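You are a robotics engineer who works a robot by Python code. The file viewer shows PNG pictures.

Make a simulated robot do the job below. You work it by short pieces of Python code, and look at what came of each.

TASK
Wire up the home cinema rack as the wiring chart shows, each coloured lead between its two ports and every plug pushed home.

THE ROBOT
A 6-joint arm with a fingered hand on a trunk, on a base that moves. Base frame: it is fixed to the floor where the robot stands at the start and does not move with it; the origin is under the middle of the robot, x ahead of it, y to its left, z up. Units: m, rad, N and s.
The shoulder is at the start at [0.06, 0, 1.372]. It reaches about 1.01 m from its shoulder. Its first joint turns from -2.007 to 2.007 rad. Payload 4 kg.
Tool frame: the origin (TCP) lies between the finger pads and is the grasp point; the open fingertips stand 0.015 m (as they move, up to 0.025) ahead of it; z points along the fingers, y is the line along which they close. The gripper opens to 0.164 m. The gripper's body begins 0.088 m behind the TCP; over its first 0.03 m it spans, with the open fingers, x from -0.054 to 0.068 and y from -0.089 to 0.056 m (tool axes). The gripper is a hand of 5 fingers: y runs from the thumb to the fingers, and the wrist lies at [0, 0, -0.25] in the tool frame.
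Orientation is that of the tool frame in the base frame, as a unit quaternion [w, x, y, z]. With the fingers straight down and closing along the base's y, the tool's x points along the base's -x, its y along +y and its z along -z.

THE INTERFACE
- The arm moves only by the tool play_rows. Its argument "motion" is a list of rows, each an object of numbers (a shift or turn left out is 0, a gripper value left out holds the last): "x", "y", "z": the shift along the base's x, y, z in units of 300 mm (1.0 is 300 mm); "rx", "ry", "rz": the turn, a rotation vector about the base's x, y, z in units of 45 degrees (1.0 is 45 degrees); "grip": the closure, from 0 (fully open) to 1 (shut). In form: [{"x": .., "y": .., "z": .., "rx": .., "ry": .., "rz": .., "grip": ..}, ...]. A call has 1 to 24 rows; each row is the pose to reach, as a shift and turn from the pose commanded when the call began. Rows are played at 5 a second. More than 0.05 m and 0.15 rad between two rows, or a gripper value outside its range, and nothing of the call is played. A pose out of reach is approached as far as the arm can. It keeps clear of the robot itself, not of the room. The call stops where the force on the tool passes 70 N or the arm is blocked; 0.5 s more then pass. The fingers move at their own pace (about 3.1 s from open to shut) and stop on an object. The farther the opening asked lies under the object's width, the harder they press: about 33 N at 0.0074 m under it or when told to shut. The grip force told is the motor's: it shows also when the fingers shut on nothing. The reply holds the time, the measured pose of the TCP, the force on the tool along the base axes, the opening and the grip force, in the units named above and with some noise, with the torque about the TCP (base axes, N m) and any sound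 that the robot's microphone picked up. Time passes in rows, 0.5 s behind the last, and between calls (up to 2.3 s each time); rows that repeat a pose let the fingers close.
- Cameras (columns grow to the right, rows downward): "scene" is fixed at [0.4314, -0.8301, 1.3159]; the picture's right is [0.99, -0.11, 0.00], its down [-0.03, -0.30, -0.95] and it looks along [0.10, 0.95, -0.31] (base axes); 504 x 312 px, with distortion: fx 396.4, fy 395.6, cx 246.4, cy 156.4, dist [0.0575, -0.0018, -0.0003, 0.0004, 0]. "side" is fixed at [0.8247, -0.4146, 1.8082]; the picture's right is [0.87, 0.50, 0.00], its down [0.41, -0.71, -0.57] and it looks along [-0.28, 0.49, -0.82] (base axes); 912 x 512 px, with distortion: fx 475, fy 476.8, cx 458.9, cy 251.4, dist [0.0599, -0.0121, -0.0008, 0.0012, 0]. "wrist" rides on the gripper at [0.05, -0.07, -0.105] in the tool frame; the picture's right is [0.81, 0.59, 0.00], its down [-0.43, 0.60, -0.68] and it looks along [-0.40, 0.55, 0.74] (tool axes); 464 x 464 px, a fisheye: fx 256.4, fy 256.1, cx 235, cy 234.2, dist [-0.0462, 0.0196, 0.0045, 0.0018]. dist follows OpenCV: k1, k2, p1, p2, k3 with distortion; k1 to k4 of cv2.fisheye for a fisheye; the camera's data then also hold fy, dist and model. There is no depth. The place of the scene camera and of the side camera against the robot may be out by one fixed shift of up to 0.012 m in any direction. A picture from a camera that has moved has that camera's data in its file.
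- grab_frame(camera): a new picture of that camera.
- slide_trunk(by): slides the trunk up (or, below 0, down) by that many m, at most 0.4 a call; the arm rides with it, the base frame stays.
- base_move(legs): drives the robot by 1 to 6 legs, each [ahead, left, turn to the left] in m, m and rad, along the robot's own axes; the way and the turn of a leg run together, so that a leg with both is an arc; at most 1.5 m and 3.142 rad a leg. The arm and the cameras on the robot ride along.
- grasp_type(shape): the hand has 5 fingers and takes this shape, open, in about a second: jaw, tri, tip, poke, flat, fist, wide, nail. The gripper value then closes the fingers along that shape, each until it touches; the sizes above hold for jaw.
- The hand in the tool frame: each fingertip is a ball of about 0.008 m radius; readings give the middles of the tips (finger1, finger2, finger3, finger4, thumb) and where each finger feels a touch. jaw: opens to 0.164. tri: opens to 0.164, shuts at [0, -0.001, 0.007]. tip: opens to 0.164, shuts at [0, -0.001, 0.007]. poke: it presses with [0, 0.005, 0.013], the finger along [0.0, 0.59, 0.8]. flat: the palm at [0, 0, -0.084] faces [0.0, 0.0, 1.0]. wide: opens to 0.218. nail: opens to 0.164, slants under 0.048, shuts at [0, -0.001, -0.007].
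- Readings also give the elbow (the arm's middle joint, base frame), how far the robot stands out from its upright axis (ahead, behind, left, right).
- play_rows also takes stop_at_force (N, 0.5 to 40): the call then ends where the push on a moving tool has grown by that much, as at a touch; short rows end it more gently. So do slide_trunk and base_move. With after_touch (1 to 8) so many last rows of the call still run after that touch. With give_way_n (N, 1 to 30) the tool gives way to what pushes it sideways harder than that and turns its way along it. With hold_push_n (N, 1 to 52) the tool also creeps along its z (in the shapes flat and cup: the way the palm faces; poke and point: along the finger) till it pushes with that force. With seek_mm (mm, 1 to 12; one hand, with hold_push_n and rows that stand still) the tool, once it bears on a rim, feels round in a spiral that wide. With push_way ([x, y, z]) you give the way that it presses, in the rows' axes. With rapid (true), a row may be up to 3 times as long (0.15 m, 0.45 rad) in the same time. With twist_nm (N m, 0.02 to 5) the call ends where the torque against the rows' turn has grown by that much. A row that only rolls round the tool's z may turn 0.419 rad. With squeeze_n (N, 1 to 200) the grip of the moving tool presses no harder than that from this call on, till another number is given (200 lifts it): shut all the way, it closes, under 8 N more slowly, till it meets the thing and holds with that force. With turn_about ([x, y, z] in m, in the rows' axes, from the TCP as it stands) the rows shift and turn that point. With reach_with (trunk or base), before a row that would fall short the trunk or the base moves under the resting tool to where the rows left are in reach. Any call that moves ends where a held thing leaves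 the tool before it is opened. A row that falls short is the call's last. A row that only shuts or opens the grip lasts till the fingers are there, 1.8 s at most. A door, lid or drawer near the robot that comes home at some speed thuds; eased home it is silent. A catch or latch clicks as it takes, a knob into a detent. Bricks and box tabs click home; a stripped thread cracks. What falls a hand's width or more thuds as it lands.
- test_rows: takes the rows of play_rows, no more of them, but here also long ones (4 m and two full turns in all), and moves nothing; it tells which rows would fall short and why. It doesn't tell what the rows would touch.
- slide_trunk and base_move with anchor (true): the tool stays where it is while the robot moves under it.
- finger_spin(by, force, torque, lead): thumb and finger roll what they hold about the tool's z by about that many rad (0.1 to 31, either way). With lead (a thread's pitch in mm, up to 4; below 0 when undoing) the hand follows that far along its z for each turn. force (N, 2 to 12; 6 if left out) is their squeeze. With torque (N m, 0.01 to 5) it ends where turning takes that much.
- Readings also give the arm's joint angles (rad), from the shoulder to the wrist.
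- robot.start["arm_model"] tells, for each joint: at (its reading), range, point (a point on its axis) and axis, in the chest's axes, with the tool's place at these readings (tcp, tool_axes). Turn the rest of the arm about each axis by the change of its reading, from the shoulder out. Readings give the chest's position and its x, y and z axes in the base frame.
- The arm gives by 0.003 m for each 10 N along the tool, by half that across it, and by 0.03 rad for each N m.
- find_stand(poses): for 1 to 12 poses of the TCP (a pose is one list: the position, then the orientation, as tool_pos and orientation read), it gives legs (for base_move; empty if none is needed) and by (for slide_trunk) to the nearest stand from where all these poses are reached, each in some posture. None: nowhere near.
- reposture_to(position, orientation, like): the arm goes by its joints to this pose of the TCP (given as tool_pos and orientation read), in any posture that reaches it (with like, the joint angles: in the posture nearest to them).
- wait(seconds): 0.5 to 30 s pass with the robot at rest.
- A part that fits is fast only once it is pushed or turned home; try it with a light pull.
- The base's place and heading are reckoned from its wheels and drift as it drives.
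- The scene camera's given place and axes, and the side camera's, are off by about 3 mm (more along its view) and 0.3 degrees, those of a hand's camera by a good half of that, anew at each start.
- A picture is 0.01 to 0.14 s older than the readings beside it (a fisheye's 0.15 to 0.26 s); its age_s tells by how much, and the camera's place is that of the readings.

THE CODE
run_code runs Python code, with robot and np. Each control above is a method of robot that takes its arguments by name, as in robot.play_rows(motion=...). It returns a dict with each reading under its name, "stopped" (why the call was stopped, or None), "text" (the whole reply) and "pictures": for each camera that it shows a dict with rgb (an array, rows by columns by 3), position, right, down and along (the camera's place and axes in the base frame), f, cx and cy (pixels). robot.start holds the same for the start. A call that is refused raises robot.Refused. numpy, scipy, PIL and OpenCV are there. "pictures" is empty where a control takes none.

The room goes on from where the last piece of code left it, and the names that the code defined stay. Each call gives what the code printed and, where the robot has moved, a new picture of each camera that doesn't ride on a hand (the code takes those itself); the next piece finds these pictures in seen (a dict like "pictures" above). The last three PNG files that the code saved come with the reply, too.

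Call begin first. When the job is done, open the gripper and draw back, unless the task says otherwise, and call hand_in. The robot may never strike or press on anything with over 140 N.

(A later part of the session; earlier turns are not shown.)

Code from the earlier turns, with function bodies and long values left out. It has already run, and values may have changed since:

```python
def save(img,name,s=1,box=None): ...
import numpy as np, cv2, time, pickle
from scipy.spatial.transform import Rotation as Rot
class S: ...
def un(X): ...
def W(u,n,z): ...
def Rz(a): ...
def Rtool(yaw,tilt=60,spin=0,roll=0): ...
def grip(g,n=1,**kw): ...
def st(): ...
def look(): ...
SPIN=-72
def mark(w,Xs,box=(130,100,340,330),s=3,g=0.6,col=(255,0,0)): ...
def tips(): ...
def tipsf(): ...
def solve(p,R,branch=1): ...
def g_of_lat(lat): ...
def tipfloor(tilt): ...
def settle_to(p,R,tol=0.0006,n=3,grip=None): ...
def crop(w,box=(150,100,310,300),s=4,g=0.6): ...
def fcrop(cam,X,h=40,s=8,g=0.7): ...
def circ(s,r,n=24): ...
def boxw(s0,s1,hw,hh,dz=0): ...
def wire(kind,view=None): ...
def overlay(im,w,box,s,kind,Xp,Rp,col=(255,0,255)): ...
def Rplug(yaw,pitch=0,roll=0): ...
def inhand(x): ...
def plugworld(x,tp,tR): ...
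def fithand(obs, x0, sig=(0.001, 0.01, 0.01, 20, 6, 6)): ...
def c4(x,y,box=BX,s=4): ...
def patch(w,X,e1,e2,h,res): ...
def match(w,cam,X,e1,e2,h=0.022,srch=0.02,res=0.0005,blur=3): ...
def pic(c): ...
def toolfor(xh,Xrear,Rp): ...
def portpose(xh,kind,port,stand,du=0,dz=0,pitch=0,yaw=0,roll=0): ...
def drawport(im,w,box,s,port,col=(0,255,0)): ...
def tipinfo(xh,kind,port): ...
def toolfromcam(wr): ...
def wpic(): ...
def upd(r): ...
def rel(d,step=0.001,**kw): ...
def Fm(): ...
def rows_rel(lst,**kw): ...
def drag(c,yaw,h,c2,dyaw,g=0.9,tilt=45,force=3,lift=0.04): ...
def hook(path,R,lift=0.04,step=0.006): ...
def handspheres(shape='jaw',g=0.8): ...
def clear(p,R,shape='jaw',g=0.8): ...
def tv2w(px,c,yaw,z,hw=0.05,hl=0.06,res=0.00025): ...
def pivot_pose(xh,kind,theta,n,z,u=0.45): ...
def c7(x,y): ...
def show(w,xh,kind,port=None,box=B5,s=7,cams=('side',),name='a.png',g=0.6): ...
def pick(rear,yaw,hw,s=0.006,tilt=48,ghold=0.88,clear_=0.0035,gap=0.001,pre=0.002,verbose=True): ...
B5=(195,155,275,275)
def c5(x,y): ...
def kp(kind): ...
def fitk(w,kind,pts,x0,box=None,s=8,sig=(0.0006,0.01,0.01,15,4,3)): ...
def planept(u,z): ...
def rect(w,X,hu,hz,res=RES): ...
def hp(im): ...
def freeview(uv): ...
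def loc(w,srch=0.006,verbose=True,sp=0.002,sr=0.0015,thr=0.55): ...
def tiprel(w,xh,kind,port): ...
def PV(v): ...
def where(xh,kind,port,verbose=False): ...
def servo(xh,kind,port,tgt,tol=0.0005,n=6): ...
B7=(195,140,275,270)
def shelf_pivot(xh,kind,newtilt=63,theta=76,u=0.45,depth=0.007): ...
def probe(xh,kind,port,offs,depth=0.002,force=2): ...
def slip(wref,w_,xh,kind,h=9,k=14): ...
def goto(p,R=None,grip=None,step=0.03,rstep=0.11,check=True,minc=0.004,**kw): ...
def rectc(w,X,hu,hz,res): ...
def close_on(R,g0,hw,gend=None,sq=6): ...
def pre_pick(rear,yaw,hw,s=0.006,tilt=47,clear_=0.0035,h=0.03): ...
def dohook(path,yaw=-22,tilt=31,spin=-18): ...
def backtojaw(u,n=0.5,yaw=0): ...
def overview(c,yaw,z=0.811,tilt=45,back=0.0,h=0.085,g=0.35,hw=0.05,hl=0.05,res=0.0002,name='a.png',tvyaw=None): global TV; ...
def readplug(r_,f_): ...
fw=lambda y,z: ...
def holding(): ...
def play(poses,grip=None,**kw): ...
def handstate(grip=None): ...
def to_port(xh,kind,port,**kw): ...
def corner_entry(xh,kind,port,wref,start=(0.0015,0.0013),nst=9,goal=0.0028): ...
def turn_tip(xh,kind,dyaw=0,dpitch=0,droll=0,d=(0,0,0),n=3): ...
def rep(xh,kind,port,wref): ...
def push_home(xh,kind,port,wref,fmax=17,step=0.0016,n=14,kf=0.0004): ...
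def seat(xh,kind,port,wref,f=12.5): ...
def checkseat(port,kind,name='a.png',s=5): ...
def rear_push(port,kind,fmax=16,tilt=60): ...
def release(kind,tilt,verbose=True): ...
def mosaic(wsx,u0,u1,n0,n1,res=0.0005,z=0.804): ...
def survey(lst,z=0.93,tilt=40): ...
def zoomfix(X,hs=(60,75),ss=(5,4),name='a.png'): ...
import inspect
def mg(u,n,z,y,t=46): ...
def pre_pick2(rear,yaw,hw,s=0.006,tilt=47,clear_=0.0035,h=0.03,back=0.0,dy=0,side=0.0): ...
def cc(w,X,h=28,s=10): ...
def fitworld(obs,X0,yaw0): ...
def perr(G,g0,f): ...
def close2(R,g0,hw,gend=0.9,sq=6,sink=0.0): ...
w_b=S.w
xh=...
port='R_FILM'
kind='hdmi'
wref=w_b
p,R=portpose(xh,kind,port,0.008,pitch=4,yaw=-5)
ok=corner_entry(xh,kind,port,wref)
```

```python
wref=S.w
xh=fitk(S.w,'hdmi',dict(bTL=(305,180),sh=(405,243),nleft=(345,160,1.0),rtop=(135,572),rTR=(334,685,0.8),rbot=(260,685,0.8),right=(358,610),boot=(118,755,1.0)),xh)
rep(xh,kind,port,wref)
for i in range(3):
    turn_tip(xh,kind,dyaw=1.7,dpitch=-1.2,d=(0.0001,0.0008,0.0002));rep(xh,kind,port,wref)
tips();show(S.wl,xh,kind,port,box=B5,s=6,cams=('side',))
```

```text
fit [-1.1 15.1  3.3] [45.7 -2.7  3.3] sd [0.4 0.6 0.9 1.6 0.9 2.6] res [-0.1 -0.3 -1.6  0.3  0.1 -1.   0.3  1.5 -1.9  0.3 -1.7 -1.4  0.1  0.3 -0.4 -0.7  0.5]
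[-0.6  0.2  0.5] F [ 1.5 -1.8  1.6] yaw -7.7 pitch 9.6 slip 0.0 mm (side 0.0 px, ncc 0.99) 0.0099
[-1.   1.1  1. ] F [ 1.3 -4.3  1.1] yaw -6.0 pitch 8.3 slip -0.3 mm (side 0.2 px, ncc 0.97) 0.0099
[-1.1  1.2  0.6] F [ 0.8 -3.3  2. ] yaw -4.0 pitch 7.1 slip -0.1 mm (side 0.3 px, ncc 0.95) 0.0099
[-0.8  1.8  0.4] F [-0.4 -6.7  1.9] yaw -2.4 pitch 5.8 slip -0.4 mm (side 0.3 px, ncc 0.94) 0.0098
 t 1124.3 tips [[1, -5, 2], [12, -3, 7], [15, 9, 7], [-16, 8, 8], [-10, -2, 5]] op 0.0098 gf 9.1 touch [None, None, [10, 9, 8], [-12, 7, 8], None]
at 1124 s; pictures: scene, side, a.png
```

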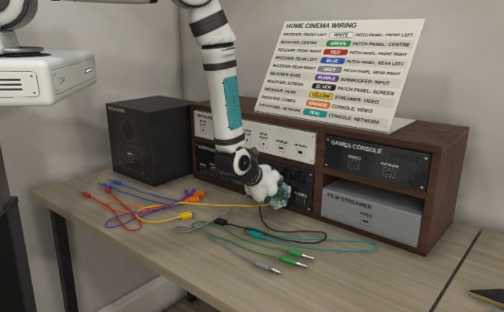

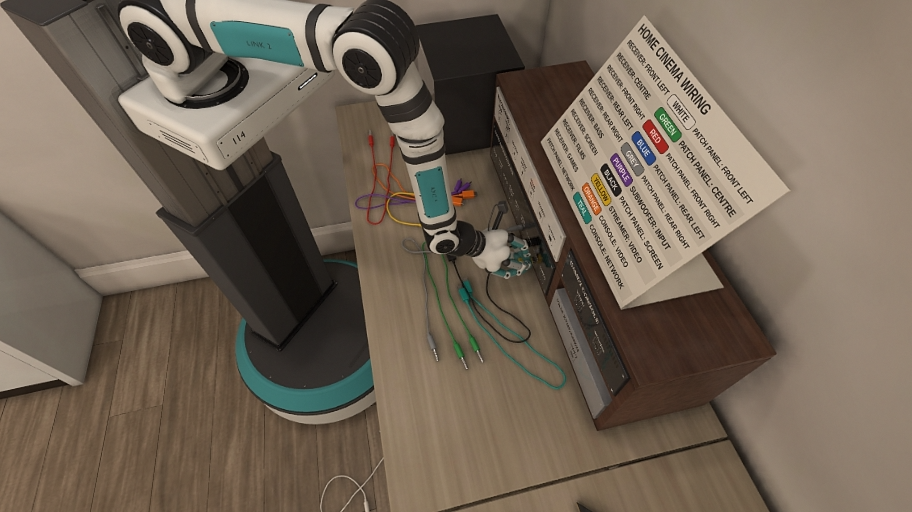

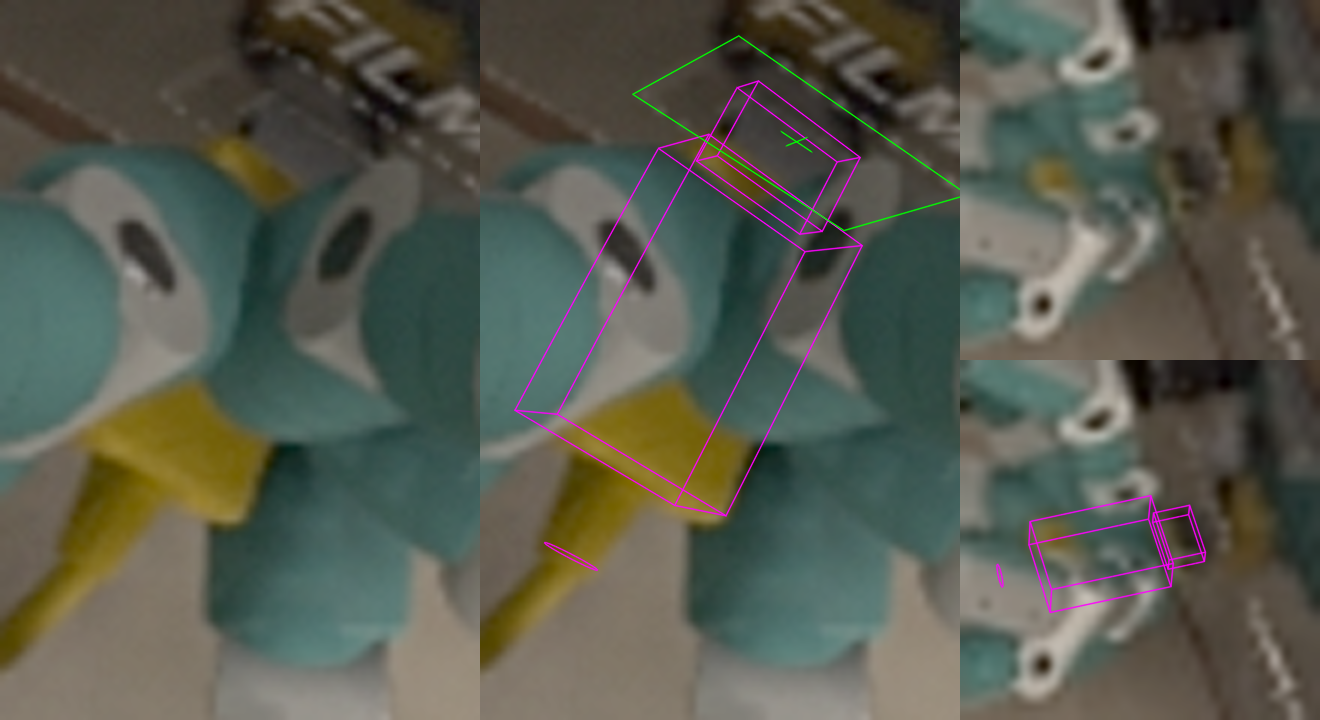

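```python
for i in range(3):
    F=Fm()
    turn_tip(xh,kind,dyaw=0.9,dpitch=-1.7,d=(0,float(np.clip((5+F[1])*0.0005,-0.0005,0.0012)),float(np.clip(F[2]*0.0003,-.0005,.0005))));e=rep(xh,kind,port,wref)
tips();show(S.wl,xh,kind,port,box=B5,s=6,cams=('side',))
```

```text
[-0.8  1.9  1.5] F [-0.1 -4.4  1.1] yaw -1.5 pitch 4.3 slip 0.1 mm (side 0.8 px, ncc 0.89) 0.0098
[-1.   2.1  2.3] F [ 0.2 -3.5  0.4] yaw -0.6 pitch 2.7 slip 0.0 mm (side 0.6 px, ncc 0.89) 0.0098
[-1.1  2.5  2.1] F [ 0.8 -6.4  1.1] yaw 0.2 pitch 0.7 slip -0.3 mm (side 0.6 px, ncc 0.88) 0.0098
 t 1128.6 tips [[1, -5, 4], [12, -3, 7], [15, 9, 7], [-16, 8, 8], [-10, -2, 5]] op 0.0098 gf 9.1 touch [None, None, [10, 8, 8], [-12, 8, 8], None]
at 1129 s; pictures: scene, side, a.png
```

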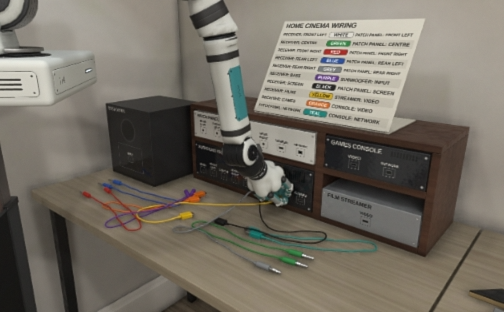

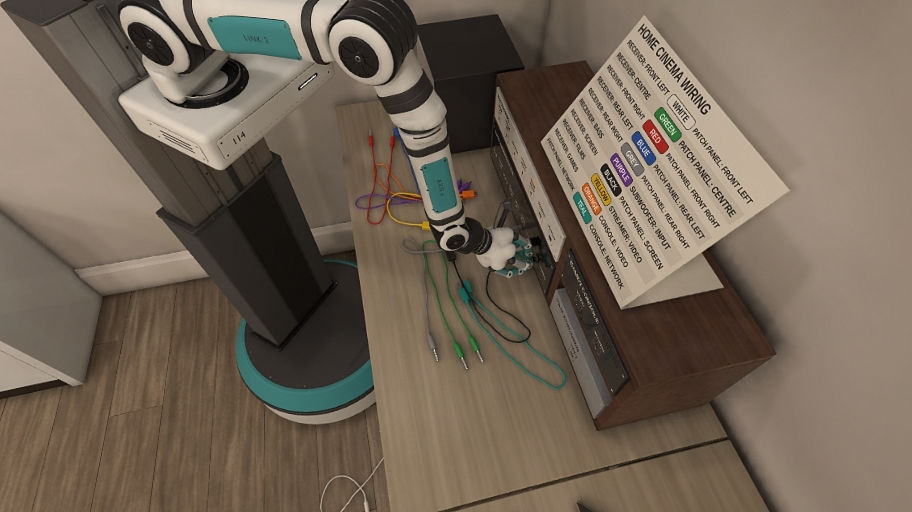

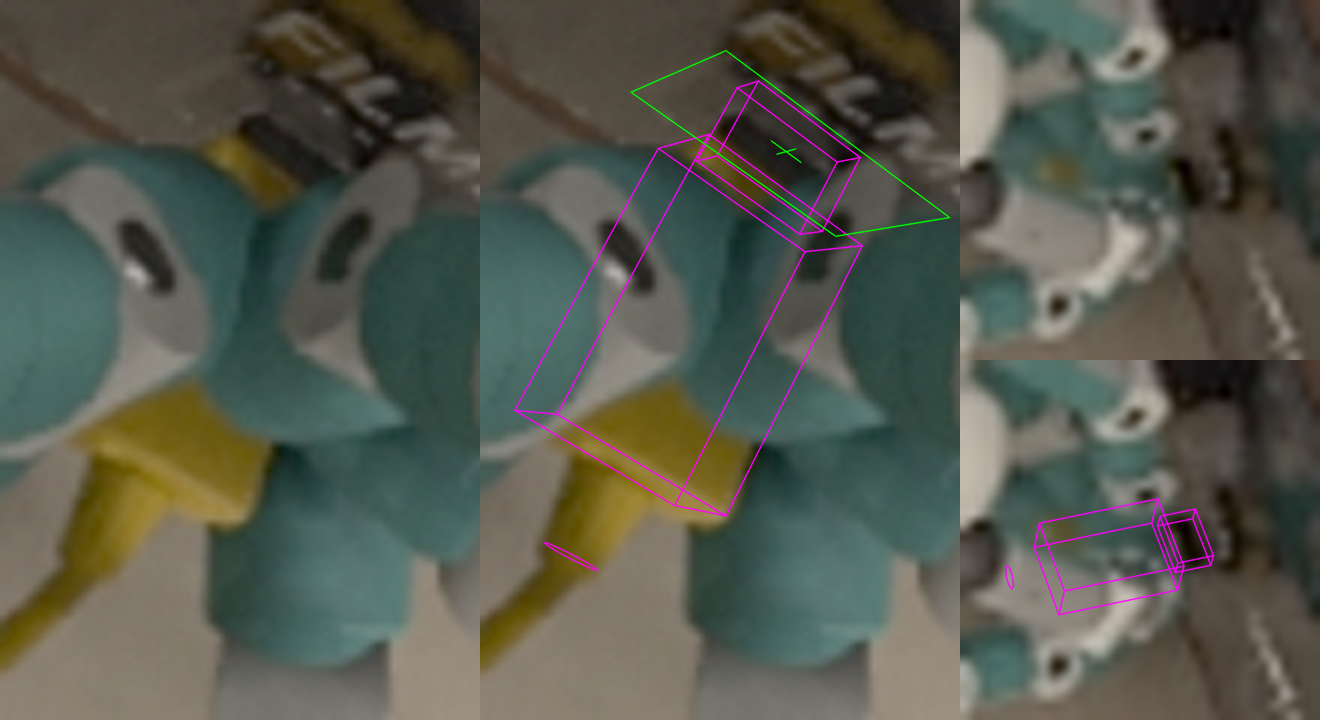

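```python
wref=S.w
turn_tip(xh,kind,dpitch=2,d=(0,0.0005,0));rep(xh,kind,port,wref)
sn=push_home(xh,kind,port,wref,fmax=13,n=9);tips();print(sn)
show(S.wl,xh,kind,port,box=B5,s=6,cams=('side',))
```

```text
[-0.8  2.5  1.5] F [ 0.2 -5.7  2. ] yaw 0.4 pitch 2.5 slip 0.1 mm (side -0.1 px, ncc 0.96) 0.0098
[-0.8  2.9  2. ] F [ 0.1 -8.   1.4] yaw 0.4 pitch 2.4 slip 0.0 mm (side 0.0 px, ncc 0.96) 0.0098
[-0.9  3.6  2.1] F [ 0.7 -9.7  1.6] yaw 0.4 pitch 2.2 slip -0.3 mm (side 0.0 px, ncc 0.97) 0.0098
[-0.9  3.9  2.5] F [  0.8 -11.1   1.6] yaw 0.3 pitch 2.1 slip -0.3 mm (side 0.0 px, ncc 0.97) 0.0098
[-0.8  5.2  2.9] F [ -0.2 -12.7   1.3] yaw 0.3 pitch 2.1 slip -0.6 mm (side 0.2 px, ncc 0.97) 0.0098
SOUND heard snap
[-1.   8.5  3.2] F [ 0.7 -9.7  0.5] yaw 0.3 pitch 2.2 slip -0.4 mm (side 0.3 px, ncc 0.97) 0.0098
 t 1135.2 tips [[1, -4, 4], [12, -4, 5], [15, 9, 7], [-16, 8, 7], [-10, -2, 5]] op 0.0098 gf 8.7 touch [None, None, [10, 9, 8], [-12, 7, 8], None]
True
at 1135 s; pictures: scene, side, a.png
```

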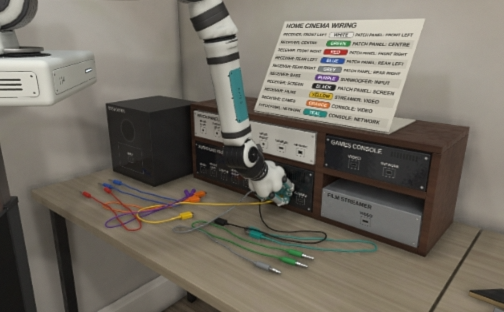

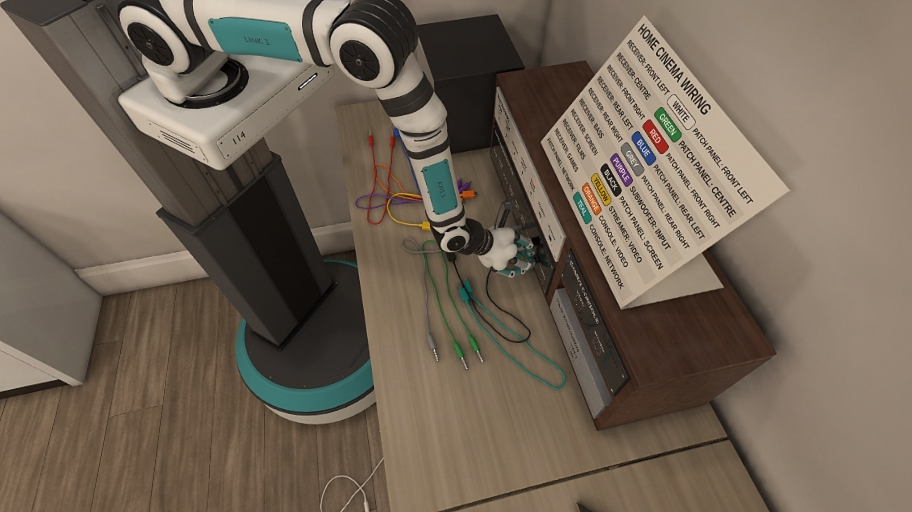

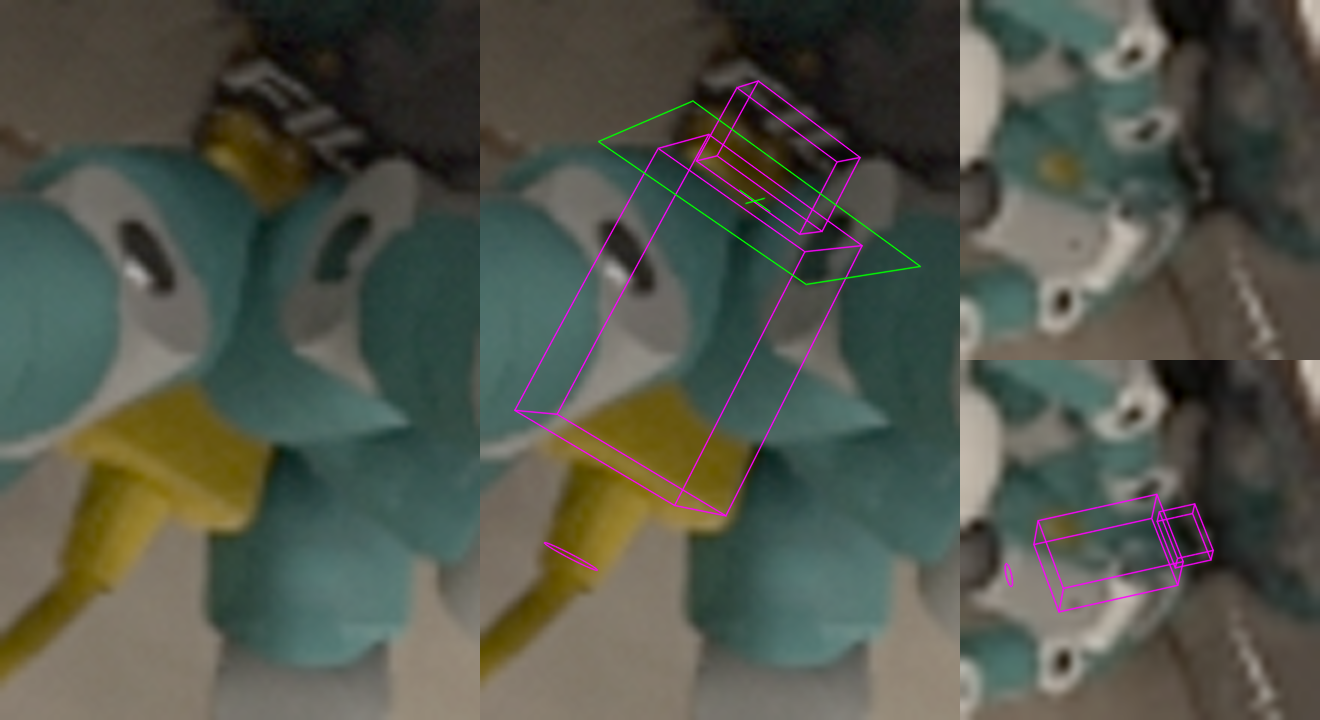

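```python
seat(xh,kind,port,wref,f=12.5);S.port=port
release(kind,48);tips();checkseat(port,kind)
```

```text
[-1.   8.6  3.1] F [  1.1 -10.8   0.8] yaw 0.3 pitch 2.2 slip -0.5 mm (side 0.5 px, ncc 0.98) 0.0098
[-0.7  9.1  2.8] F [  1.3 -14.    1.6] yaw 0.3 pitch 2.1 slip -0.8 mm (side 0.5 px, ncc 0.98) 0.0098
release F [[0.5, -6.4, 1.2], [0.2, -2.7, -0.5], [-2.1, -0.3, -4.0], [-0.6, -8.5, -4.1], [0.1, -9.2, -2.4]] [ 0.2 -0.1 -0.2]
 t 1145.3 tips [[0, -48, 6], [47, -15, 7], [28, 38, 7], [-29, 39, 7], [-47, -15, 7]] op 0.0816 gf 0.1 touch None
at 1146 s; pictures: scene, side, a.png
```

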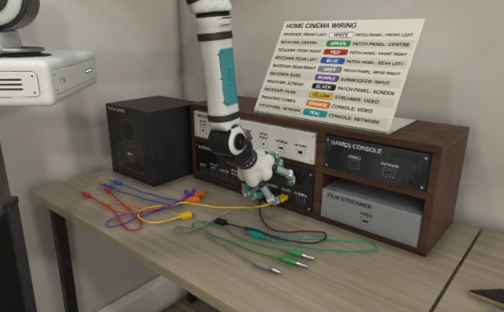

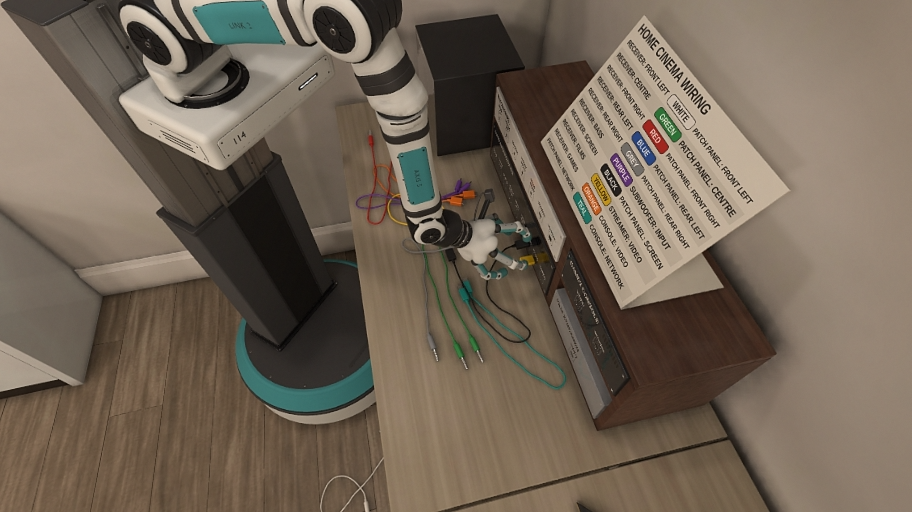

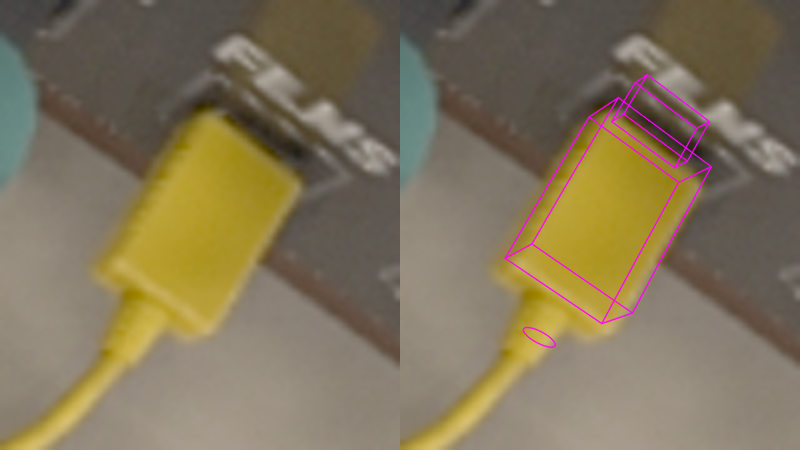

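```python
rear_push(port,kind);checkseat(port,kind)
```

```text
[-0.6 -3.2 -0.5] [ 0.3 -4.8 -0.1]
[-0.7 -2.9  0.3] [-0.3 -7.4 -0.1]
[-1.8 -1.3 -0.5] [ -1.8 -10.6   0.1]
[-1.7 -1.4 -0.4] [ -1.5 -12.5   1.5]
[-1.4 -1.7 -0.2] [ -1.7 -17.5   1.5]
 t 1162.1 tips [[0, -20, 6], [19, -6, 6], [13, 17, 7], [-13, 17, 7], [-19, -7, 7]] op 0.0229 gf 0.0 touch [None, None, [8, 18, 15], [-13, 15, 16], None]
at 1165 s; pictures: scene, side, a.png
```

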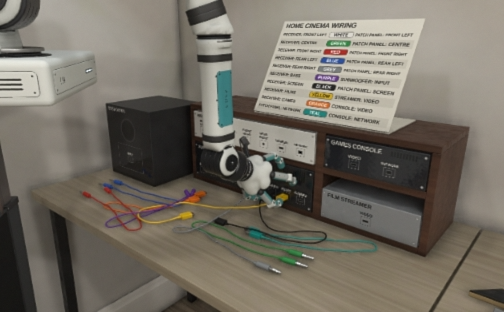

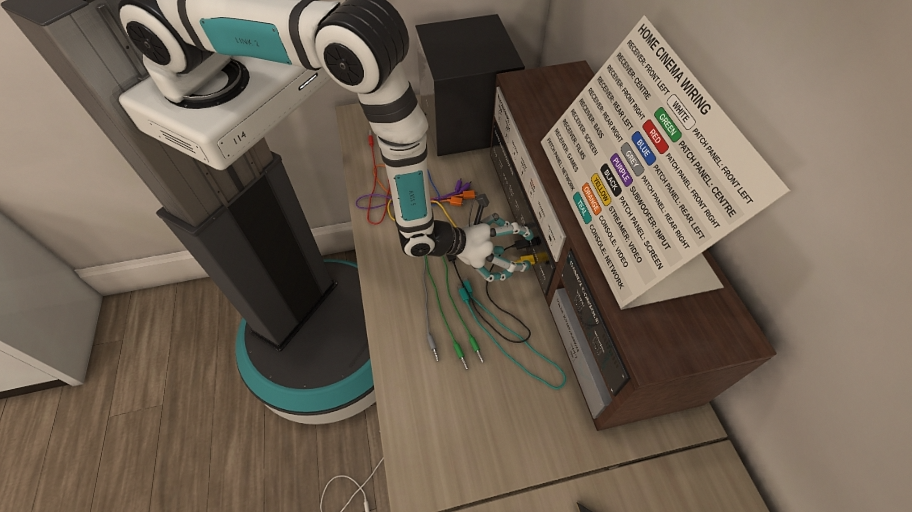

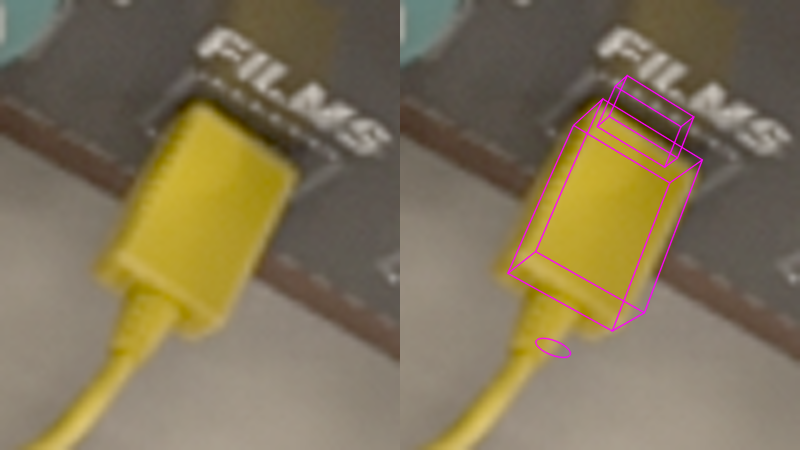

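```python
goto(W(0.26,0.52,0.94),Rtool(-10,45,SPIN),grip=0.2)
ws=survey([(0.14,0.50,-10),(0.03,0.51,-10),(0.03,0.48,40),(-0.05,0.38,60)],z=0.93,tilt=35)
m=mosaic(ws,-0.42,0.25,0.21,0.64,res=0.0005);save(m,'a.png')
```

```text
at 1174 s; pictures: scene, side, a.png
```

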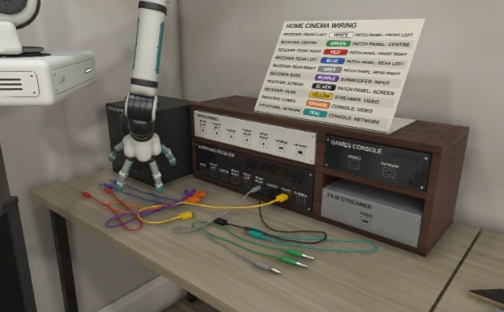

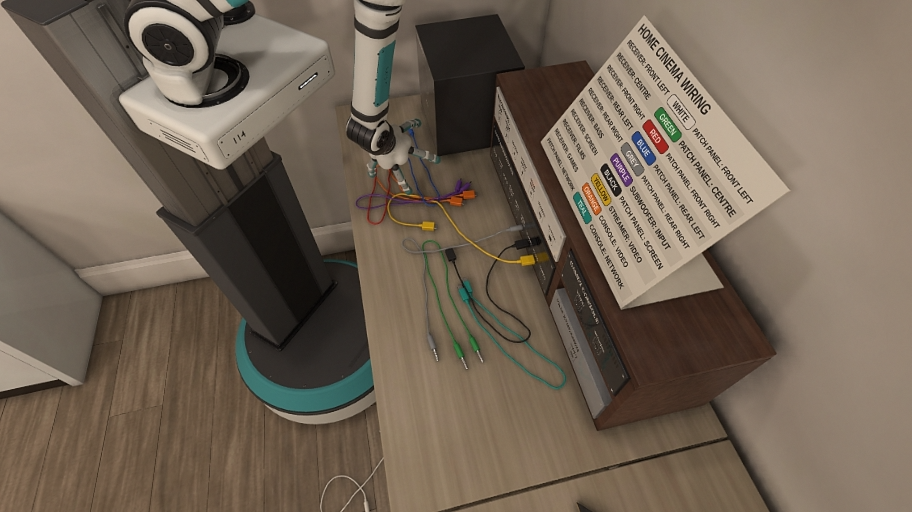

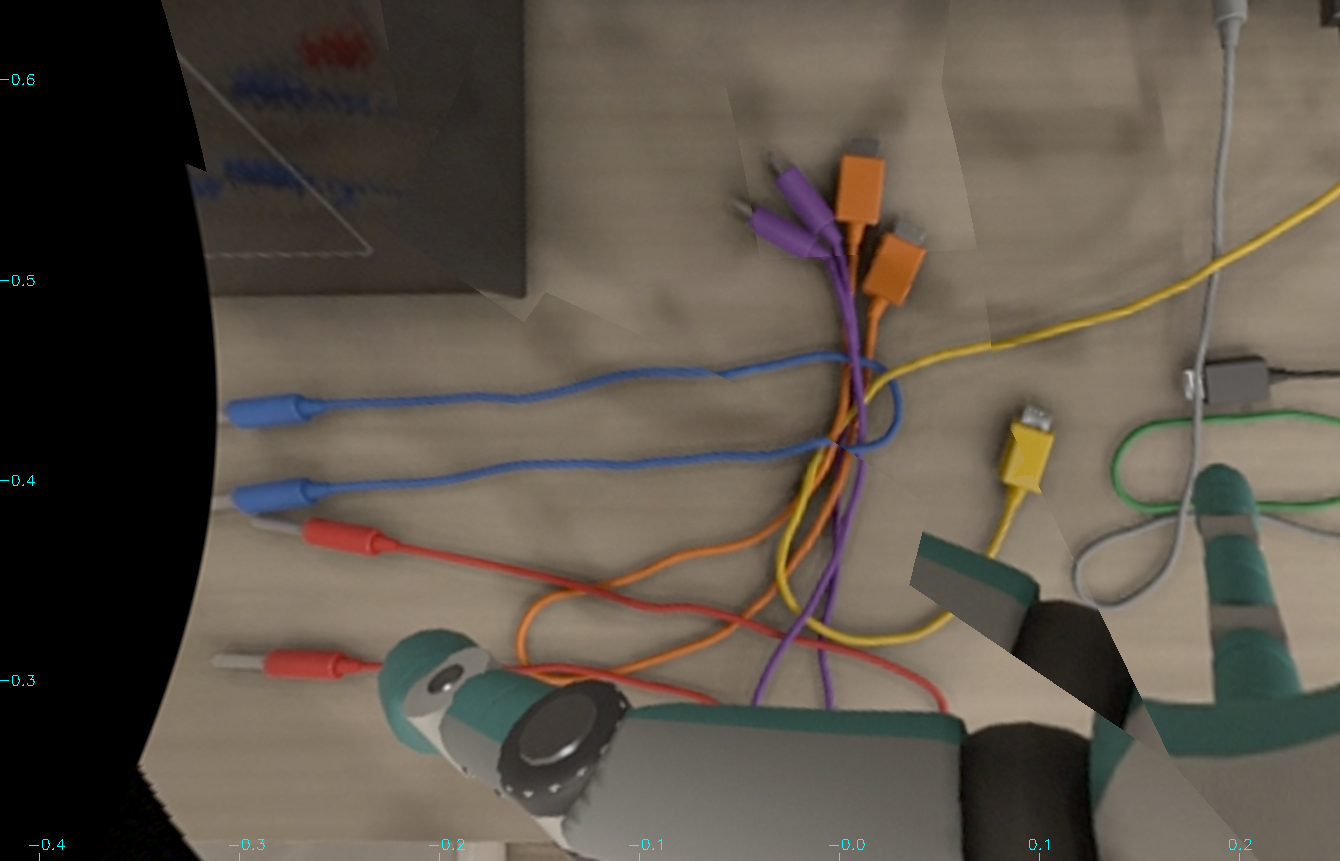

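```python
goto(W(0.03,0.42,0.93),Rtool(70,35,SPIN),grip=0)
w1=overview(W(0.0,0.44,0.808),80,z=0.808,tilt=35,h=0.075,g=0.0,hw=0.085,hl=0.05,res=0.00013,name='a.png',tvyaw=90)
w2=overview(W(-0.02,0.32,0.805),80,z=0.805,tilt=35,h=0.075,g=0.0,hw=0.095,hl=0.075,res=0.00016,name='b.png',tvyaw=90)
```

```text
at 1179 s; pictures: scene, side, a.png, b.png
```

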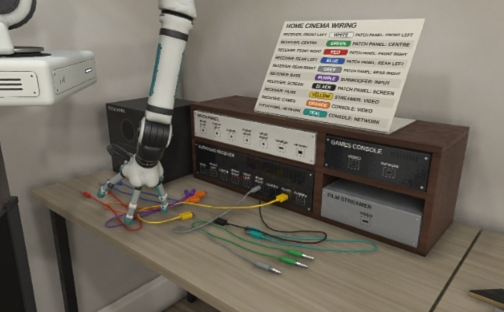

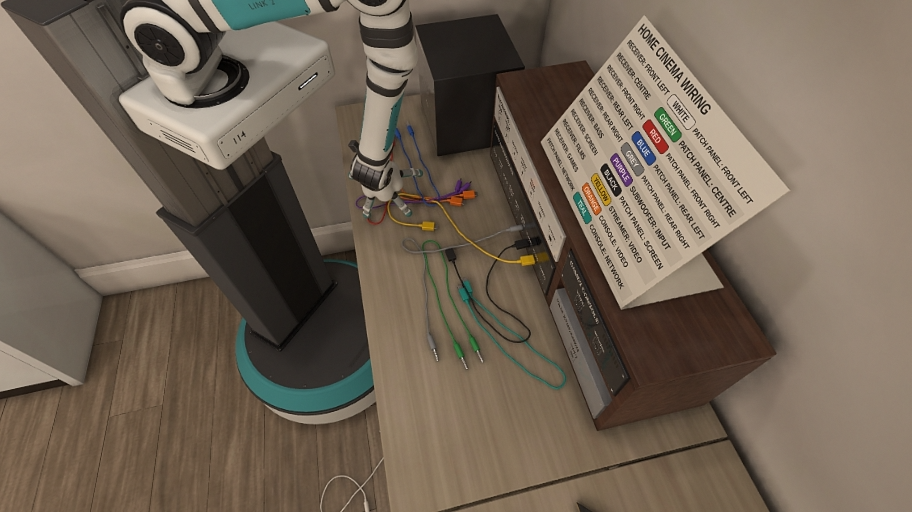

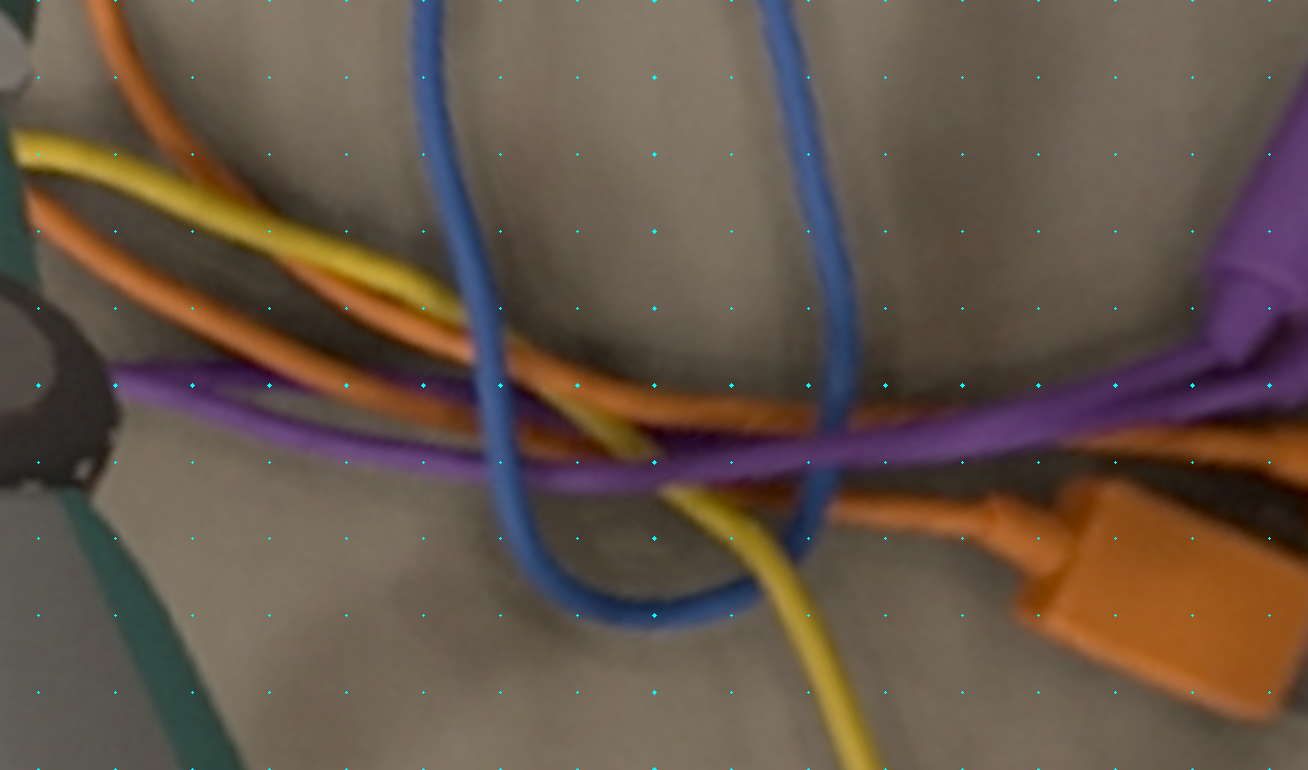

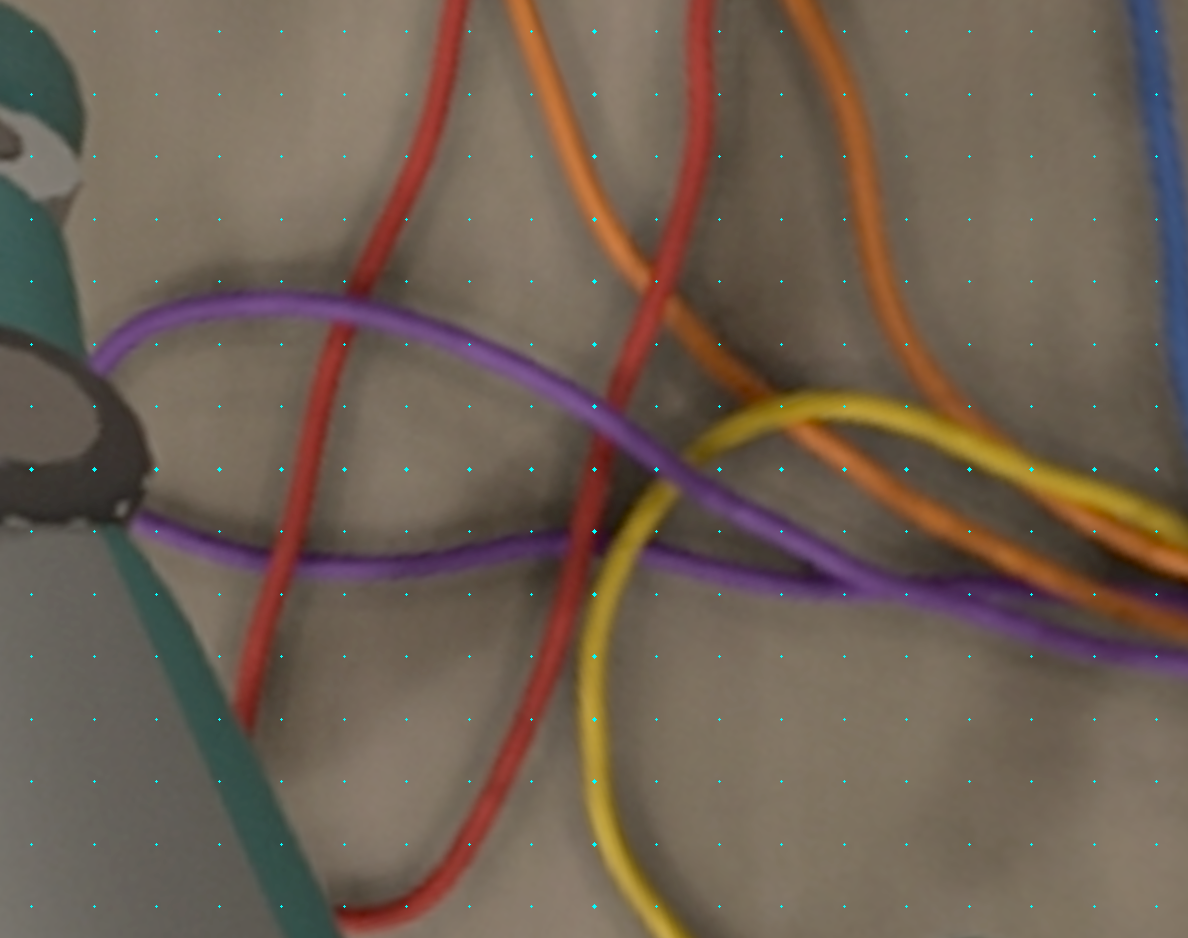

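```python
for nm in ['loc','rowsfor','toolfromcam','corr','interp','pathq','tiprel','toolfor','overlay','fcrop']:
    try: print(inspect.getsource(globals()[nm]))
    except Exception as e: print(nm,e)
print(type(robot),[a for a in dir(robot) if not a.startswith('_')])
print({k:(v if k!='rgb' else 0) for k,v in robot.grab_frame(camera='wrist')['pictures']['wrist'].items()})
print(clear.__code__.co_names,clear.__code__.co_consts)
```

```text
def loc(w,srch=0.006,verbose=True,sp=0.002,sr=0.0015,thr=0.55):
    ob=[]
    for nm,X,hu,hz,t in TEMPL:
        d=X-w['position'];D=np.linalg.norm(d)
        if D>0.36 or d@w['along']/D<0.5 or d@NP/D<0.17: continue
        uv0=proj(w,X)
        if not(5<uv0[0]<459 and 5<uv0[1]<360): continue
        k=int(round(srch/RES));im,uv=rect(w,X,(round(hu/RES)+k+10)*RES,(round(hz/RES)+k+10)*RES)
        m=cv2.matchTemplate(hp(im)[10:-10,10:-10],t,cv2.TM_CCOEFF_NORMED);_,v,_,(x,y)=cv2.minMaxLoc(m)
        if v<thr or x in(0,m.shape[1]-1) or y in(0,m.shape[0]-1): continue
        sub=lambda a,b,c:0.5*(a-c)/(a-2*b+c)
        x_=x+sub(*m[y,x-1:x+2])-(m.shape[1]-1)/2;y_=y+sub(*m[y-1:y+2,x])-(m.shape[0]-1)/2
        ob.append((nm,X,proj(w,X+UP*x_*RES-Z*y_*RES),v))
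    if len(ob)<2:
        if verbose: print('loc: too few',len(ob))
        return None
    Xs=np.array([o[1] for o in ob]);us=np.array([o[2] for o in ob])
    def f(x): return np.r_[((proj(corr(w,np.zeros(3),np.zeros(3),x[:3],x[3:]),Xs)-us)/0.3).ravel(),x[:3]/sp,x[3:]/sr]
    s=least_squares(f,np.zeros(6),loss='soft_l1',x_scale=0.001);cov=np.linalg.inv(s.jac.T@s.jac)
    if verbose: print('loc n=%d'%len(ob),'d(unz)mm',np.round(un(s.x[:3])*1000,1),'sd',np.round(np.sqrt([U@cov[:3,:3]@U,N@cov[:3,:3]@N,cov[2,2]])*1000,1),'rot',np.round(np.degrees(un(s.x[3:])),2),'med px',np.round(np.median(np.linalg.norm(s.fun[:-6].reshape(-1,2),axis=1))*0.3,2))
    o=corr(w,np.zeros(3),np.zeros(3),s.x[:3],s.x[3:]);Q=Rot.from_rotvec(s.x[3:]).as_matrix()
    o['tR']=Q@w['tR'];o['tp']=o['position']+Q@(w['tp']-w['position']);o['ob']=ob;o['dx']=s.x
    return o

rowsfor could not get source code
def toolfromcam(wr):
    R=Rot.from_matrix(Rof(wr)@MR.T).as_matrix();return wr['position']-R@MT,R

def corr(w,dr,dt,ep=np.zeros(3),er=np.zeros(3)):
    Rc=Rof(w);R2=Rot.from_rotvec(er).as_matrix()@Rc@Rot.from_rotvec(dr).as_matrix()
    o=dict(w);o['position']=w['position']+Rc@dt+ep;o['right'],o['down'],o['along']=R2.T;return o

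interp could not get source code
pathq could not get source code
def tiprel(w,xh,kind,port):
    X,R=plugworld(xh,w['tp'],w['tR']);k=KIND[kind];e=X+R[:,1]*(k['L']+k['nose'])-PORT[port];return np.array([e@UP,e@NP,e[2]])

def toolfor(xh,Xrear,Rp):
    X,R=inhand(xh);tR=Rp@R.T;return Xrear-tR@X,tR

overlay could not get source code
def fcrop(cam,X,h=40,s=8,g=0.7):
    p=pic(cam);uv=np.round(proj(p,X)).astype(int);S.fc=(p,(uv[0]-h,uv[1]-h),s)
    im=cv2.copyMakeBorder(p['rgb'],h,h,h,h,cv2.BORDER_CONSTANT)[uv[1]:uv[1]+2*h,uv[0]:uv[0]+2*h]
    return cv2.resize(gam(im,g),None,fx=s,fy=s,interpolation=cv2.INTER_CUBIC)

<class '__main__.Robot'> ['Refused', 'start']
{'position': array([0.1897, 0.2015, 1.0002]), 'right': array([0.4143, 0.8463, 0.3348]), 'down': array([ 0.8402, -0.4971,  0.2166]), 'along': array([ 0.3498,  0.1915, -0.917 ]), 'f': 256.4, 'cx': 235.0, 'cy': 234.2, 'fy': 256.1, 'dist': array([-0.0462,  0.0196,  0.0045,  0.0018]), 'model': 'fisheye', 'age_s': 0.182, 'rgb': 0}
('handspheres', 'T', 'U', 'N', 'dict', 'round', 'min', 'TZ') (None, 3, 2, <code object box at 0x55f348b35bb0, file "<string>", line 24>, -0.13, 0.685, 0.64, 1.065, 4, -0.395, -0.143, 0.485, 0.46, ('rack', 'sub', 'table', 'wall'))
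at 1179 s; pictures: none, as the robot has not moved
```

```python
ROB=robot if type(robot).__name__=='Robot' else ROB
class RP:
    def __init__(s): s.GR=np.eye(3);s.Gt=np.zeros(3);s.start=ROB.start;s.Refused=ROB.Refused
    def _o(s,r):
        if not isinstance(r,dict): return r
        for k in ('tool_pos','chest position','elbow'):
            if k in r: r[k]=(s.GR@np.array(r[k],float)+s.Gt).tolist()
        for k in ('force','mean force','moment'):
            if k in r: r[k]=(s.GR@np.array(r[k],float)).tolist()
        if 'chest axes' in r: r['chest axes']=(np.array(r['chest axes'],float)@s.GR.T).tolist()
        p=r.get('pictures',{}).get('wrist')
        if p is not None:
            p['position']=s.GR@p['position']+s.Gt
            for k in ('right','down','along'): p[k]=s.GR@p[k]
        return r
    def _rows(s,motion):
        out=[]
        for m in motion:
            m=dict(m)
            for ks in (('x','y','z'),('rx','ry','rz')):
                v=s.GR.T@np.array([m.get(k,0.) for k in ks])
                for k,x in zip(ks,v): m[k]=float(x)
            out.append(m)
        return out
    def __getattr__(s,nm):
        f=getattr(ROB,nm)
        def g(**kw):
            if 'motion' in kw: kw['motion']=s._rows(kw['motion'])
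            return s._o(f(**kw))
        return g
RPX=RP();robot=RPX
def locviews(us=(0.02,0.40),z=0.93,n=0.545):
    out=[]
    for u in us:
        goto(W(u,n,z),Rtool(0,58,SPIN),grip=0.1,minc=0.015);out.append(look())
    return out
def regist(ws_,srch=0.014):
    P_=[];Q_=[];ys=[]
    for w_ in ws_:
        wl=loc(w_,srch=srch,sp=0.01,sr=0.003)
        if wl is None: continue
        X=w_['position']+w_['along']*0.12;Qm=Rot.from_rotvec(wl['dx'][3:]).as_matrix()
        P_.append(X);Q_.append(wl['position']+Qm@(X-w_['position']));ys.append(wl['dx'][5])
    P_=np.array(P_);Q_=np.array(Q_);pc,qc=P_.mean(0),Q_.mean(0)
    if len(P_)>1:
        a=(P_-pc)[:,:2];b=(Q_-qc)[:,:2];th=np.arctan2(np.cross(a,b).sum(),(a*b).sum())
    else: th=ys[0]
    Rg=Rz(th);t=qc-Rg@pc;t[2]=0
    print('yaw corr deg',round(np.degrees(th),3),'shift at rack',np.round(un(qc-pc)*1000,1))
    robot.Gt=Rg@robot.Gt+t;robot.GR=Rg@robot.GR;look()
def basepose():
    x,y,h=S.r['robot x, y, heading'];p=robot.GR@np.array([x,y,0])+robot.Gt;return p,h+np.arctan2(robot.GR[1,0],robot.GR[0,0])
def basego(u,n,**kw):
    p,h=basepose();d=Rz(-h)@(W(u,n,0)-p)
    r=upd(robot.base_move(legs=[[float(d[0]),float(d[1]),0.0]],**kw));print(r['stopped'],un(basepose()[0]),np.degrees(basepose()[1]));look()
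goto(W(0.03,0.42,0.96),Rtool(60,40,SPIN),grip=0.1);goto(W(0.10,0.52,0.98),Rtool(0,50,SPIN))
basego(0.03,-0.15);st()
```

```text
None [ 0.0282 -0.1458  0.    ] 0.2291831180523293
t 1185.8 unz [0.1257 0.3744 0.9799] F [-0.1049 -0.0387  0.25  ] open 0.1464 gf 0.0 q [-0.562  0.944  0.     2.342 -0.166 -1.019  1.847]
at 1186 s; pictures: scene, side
```

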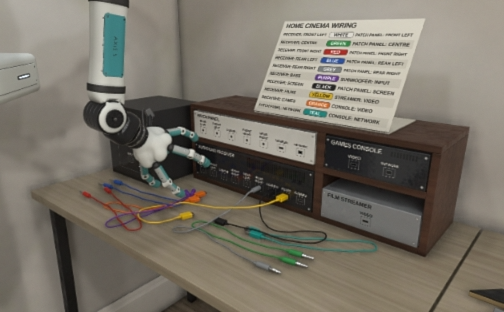

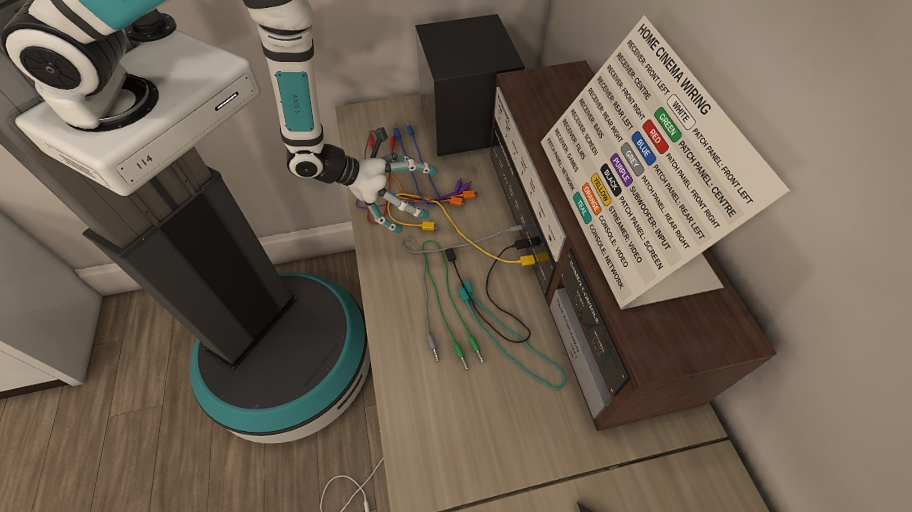

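```python
print(type(robot))
wv=locviews(us=(0.06,0.40),n=0.53);regist(wv)
loc(look());st()
```

```text
<class '__main__.Robot'>
loc n=21 d(unz)mm [ 1.8 -2.1  0.1] sd [0.3 0.4 0.4] rot [ 0.19  0.14 -0.03] med px 0.2
loc n=16 d(unz)mm [ 1.7 -2.5  0.5] sd [0.4 0.3 0.4] rot [-0.04  0.03 -0.11] med px 0.15
yaw corr deg -0.156 shift at rack [ 1.7 -2.2  0.3]
Traceback (most recent call last):
  File "code138", line 3, in <module>
    wv=locviews(us=(0.06,0.40),n=0.53);regist(wv)
                                       ~~~~~~^^^^
  File "code137", line 51, in regist
    robot.Gt=Rg@robot.Gt+t;robot.GR=Rg@robot.GR;look()
             ~~^~~~~~~~~
ValueError: matmul: Input operand 1 does not have enough dimensions (has 0, gufunc core with signature (n?,k),(k,m?)->(n?,m?) requires 1)
at 1191 s; pictures: scene, side
```

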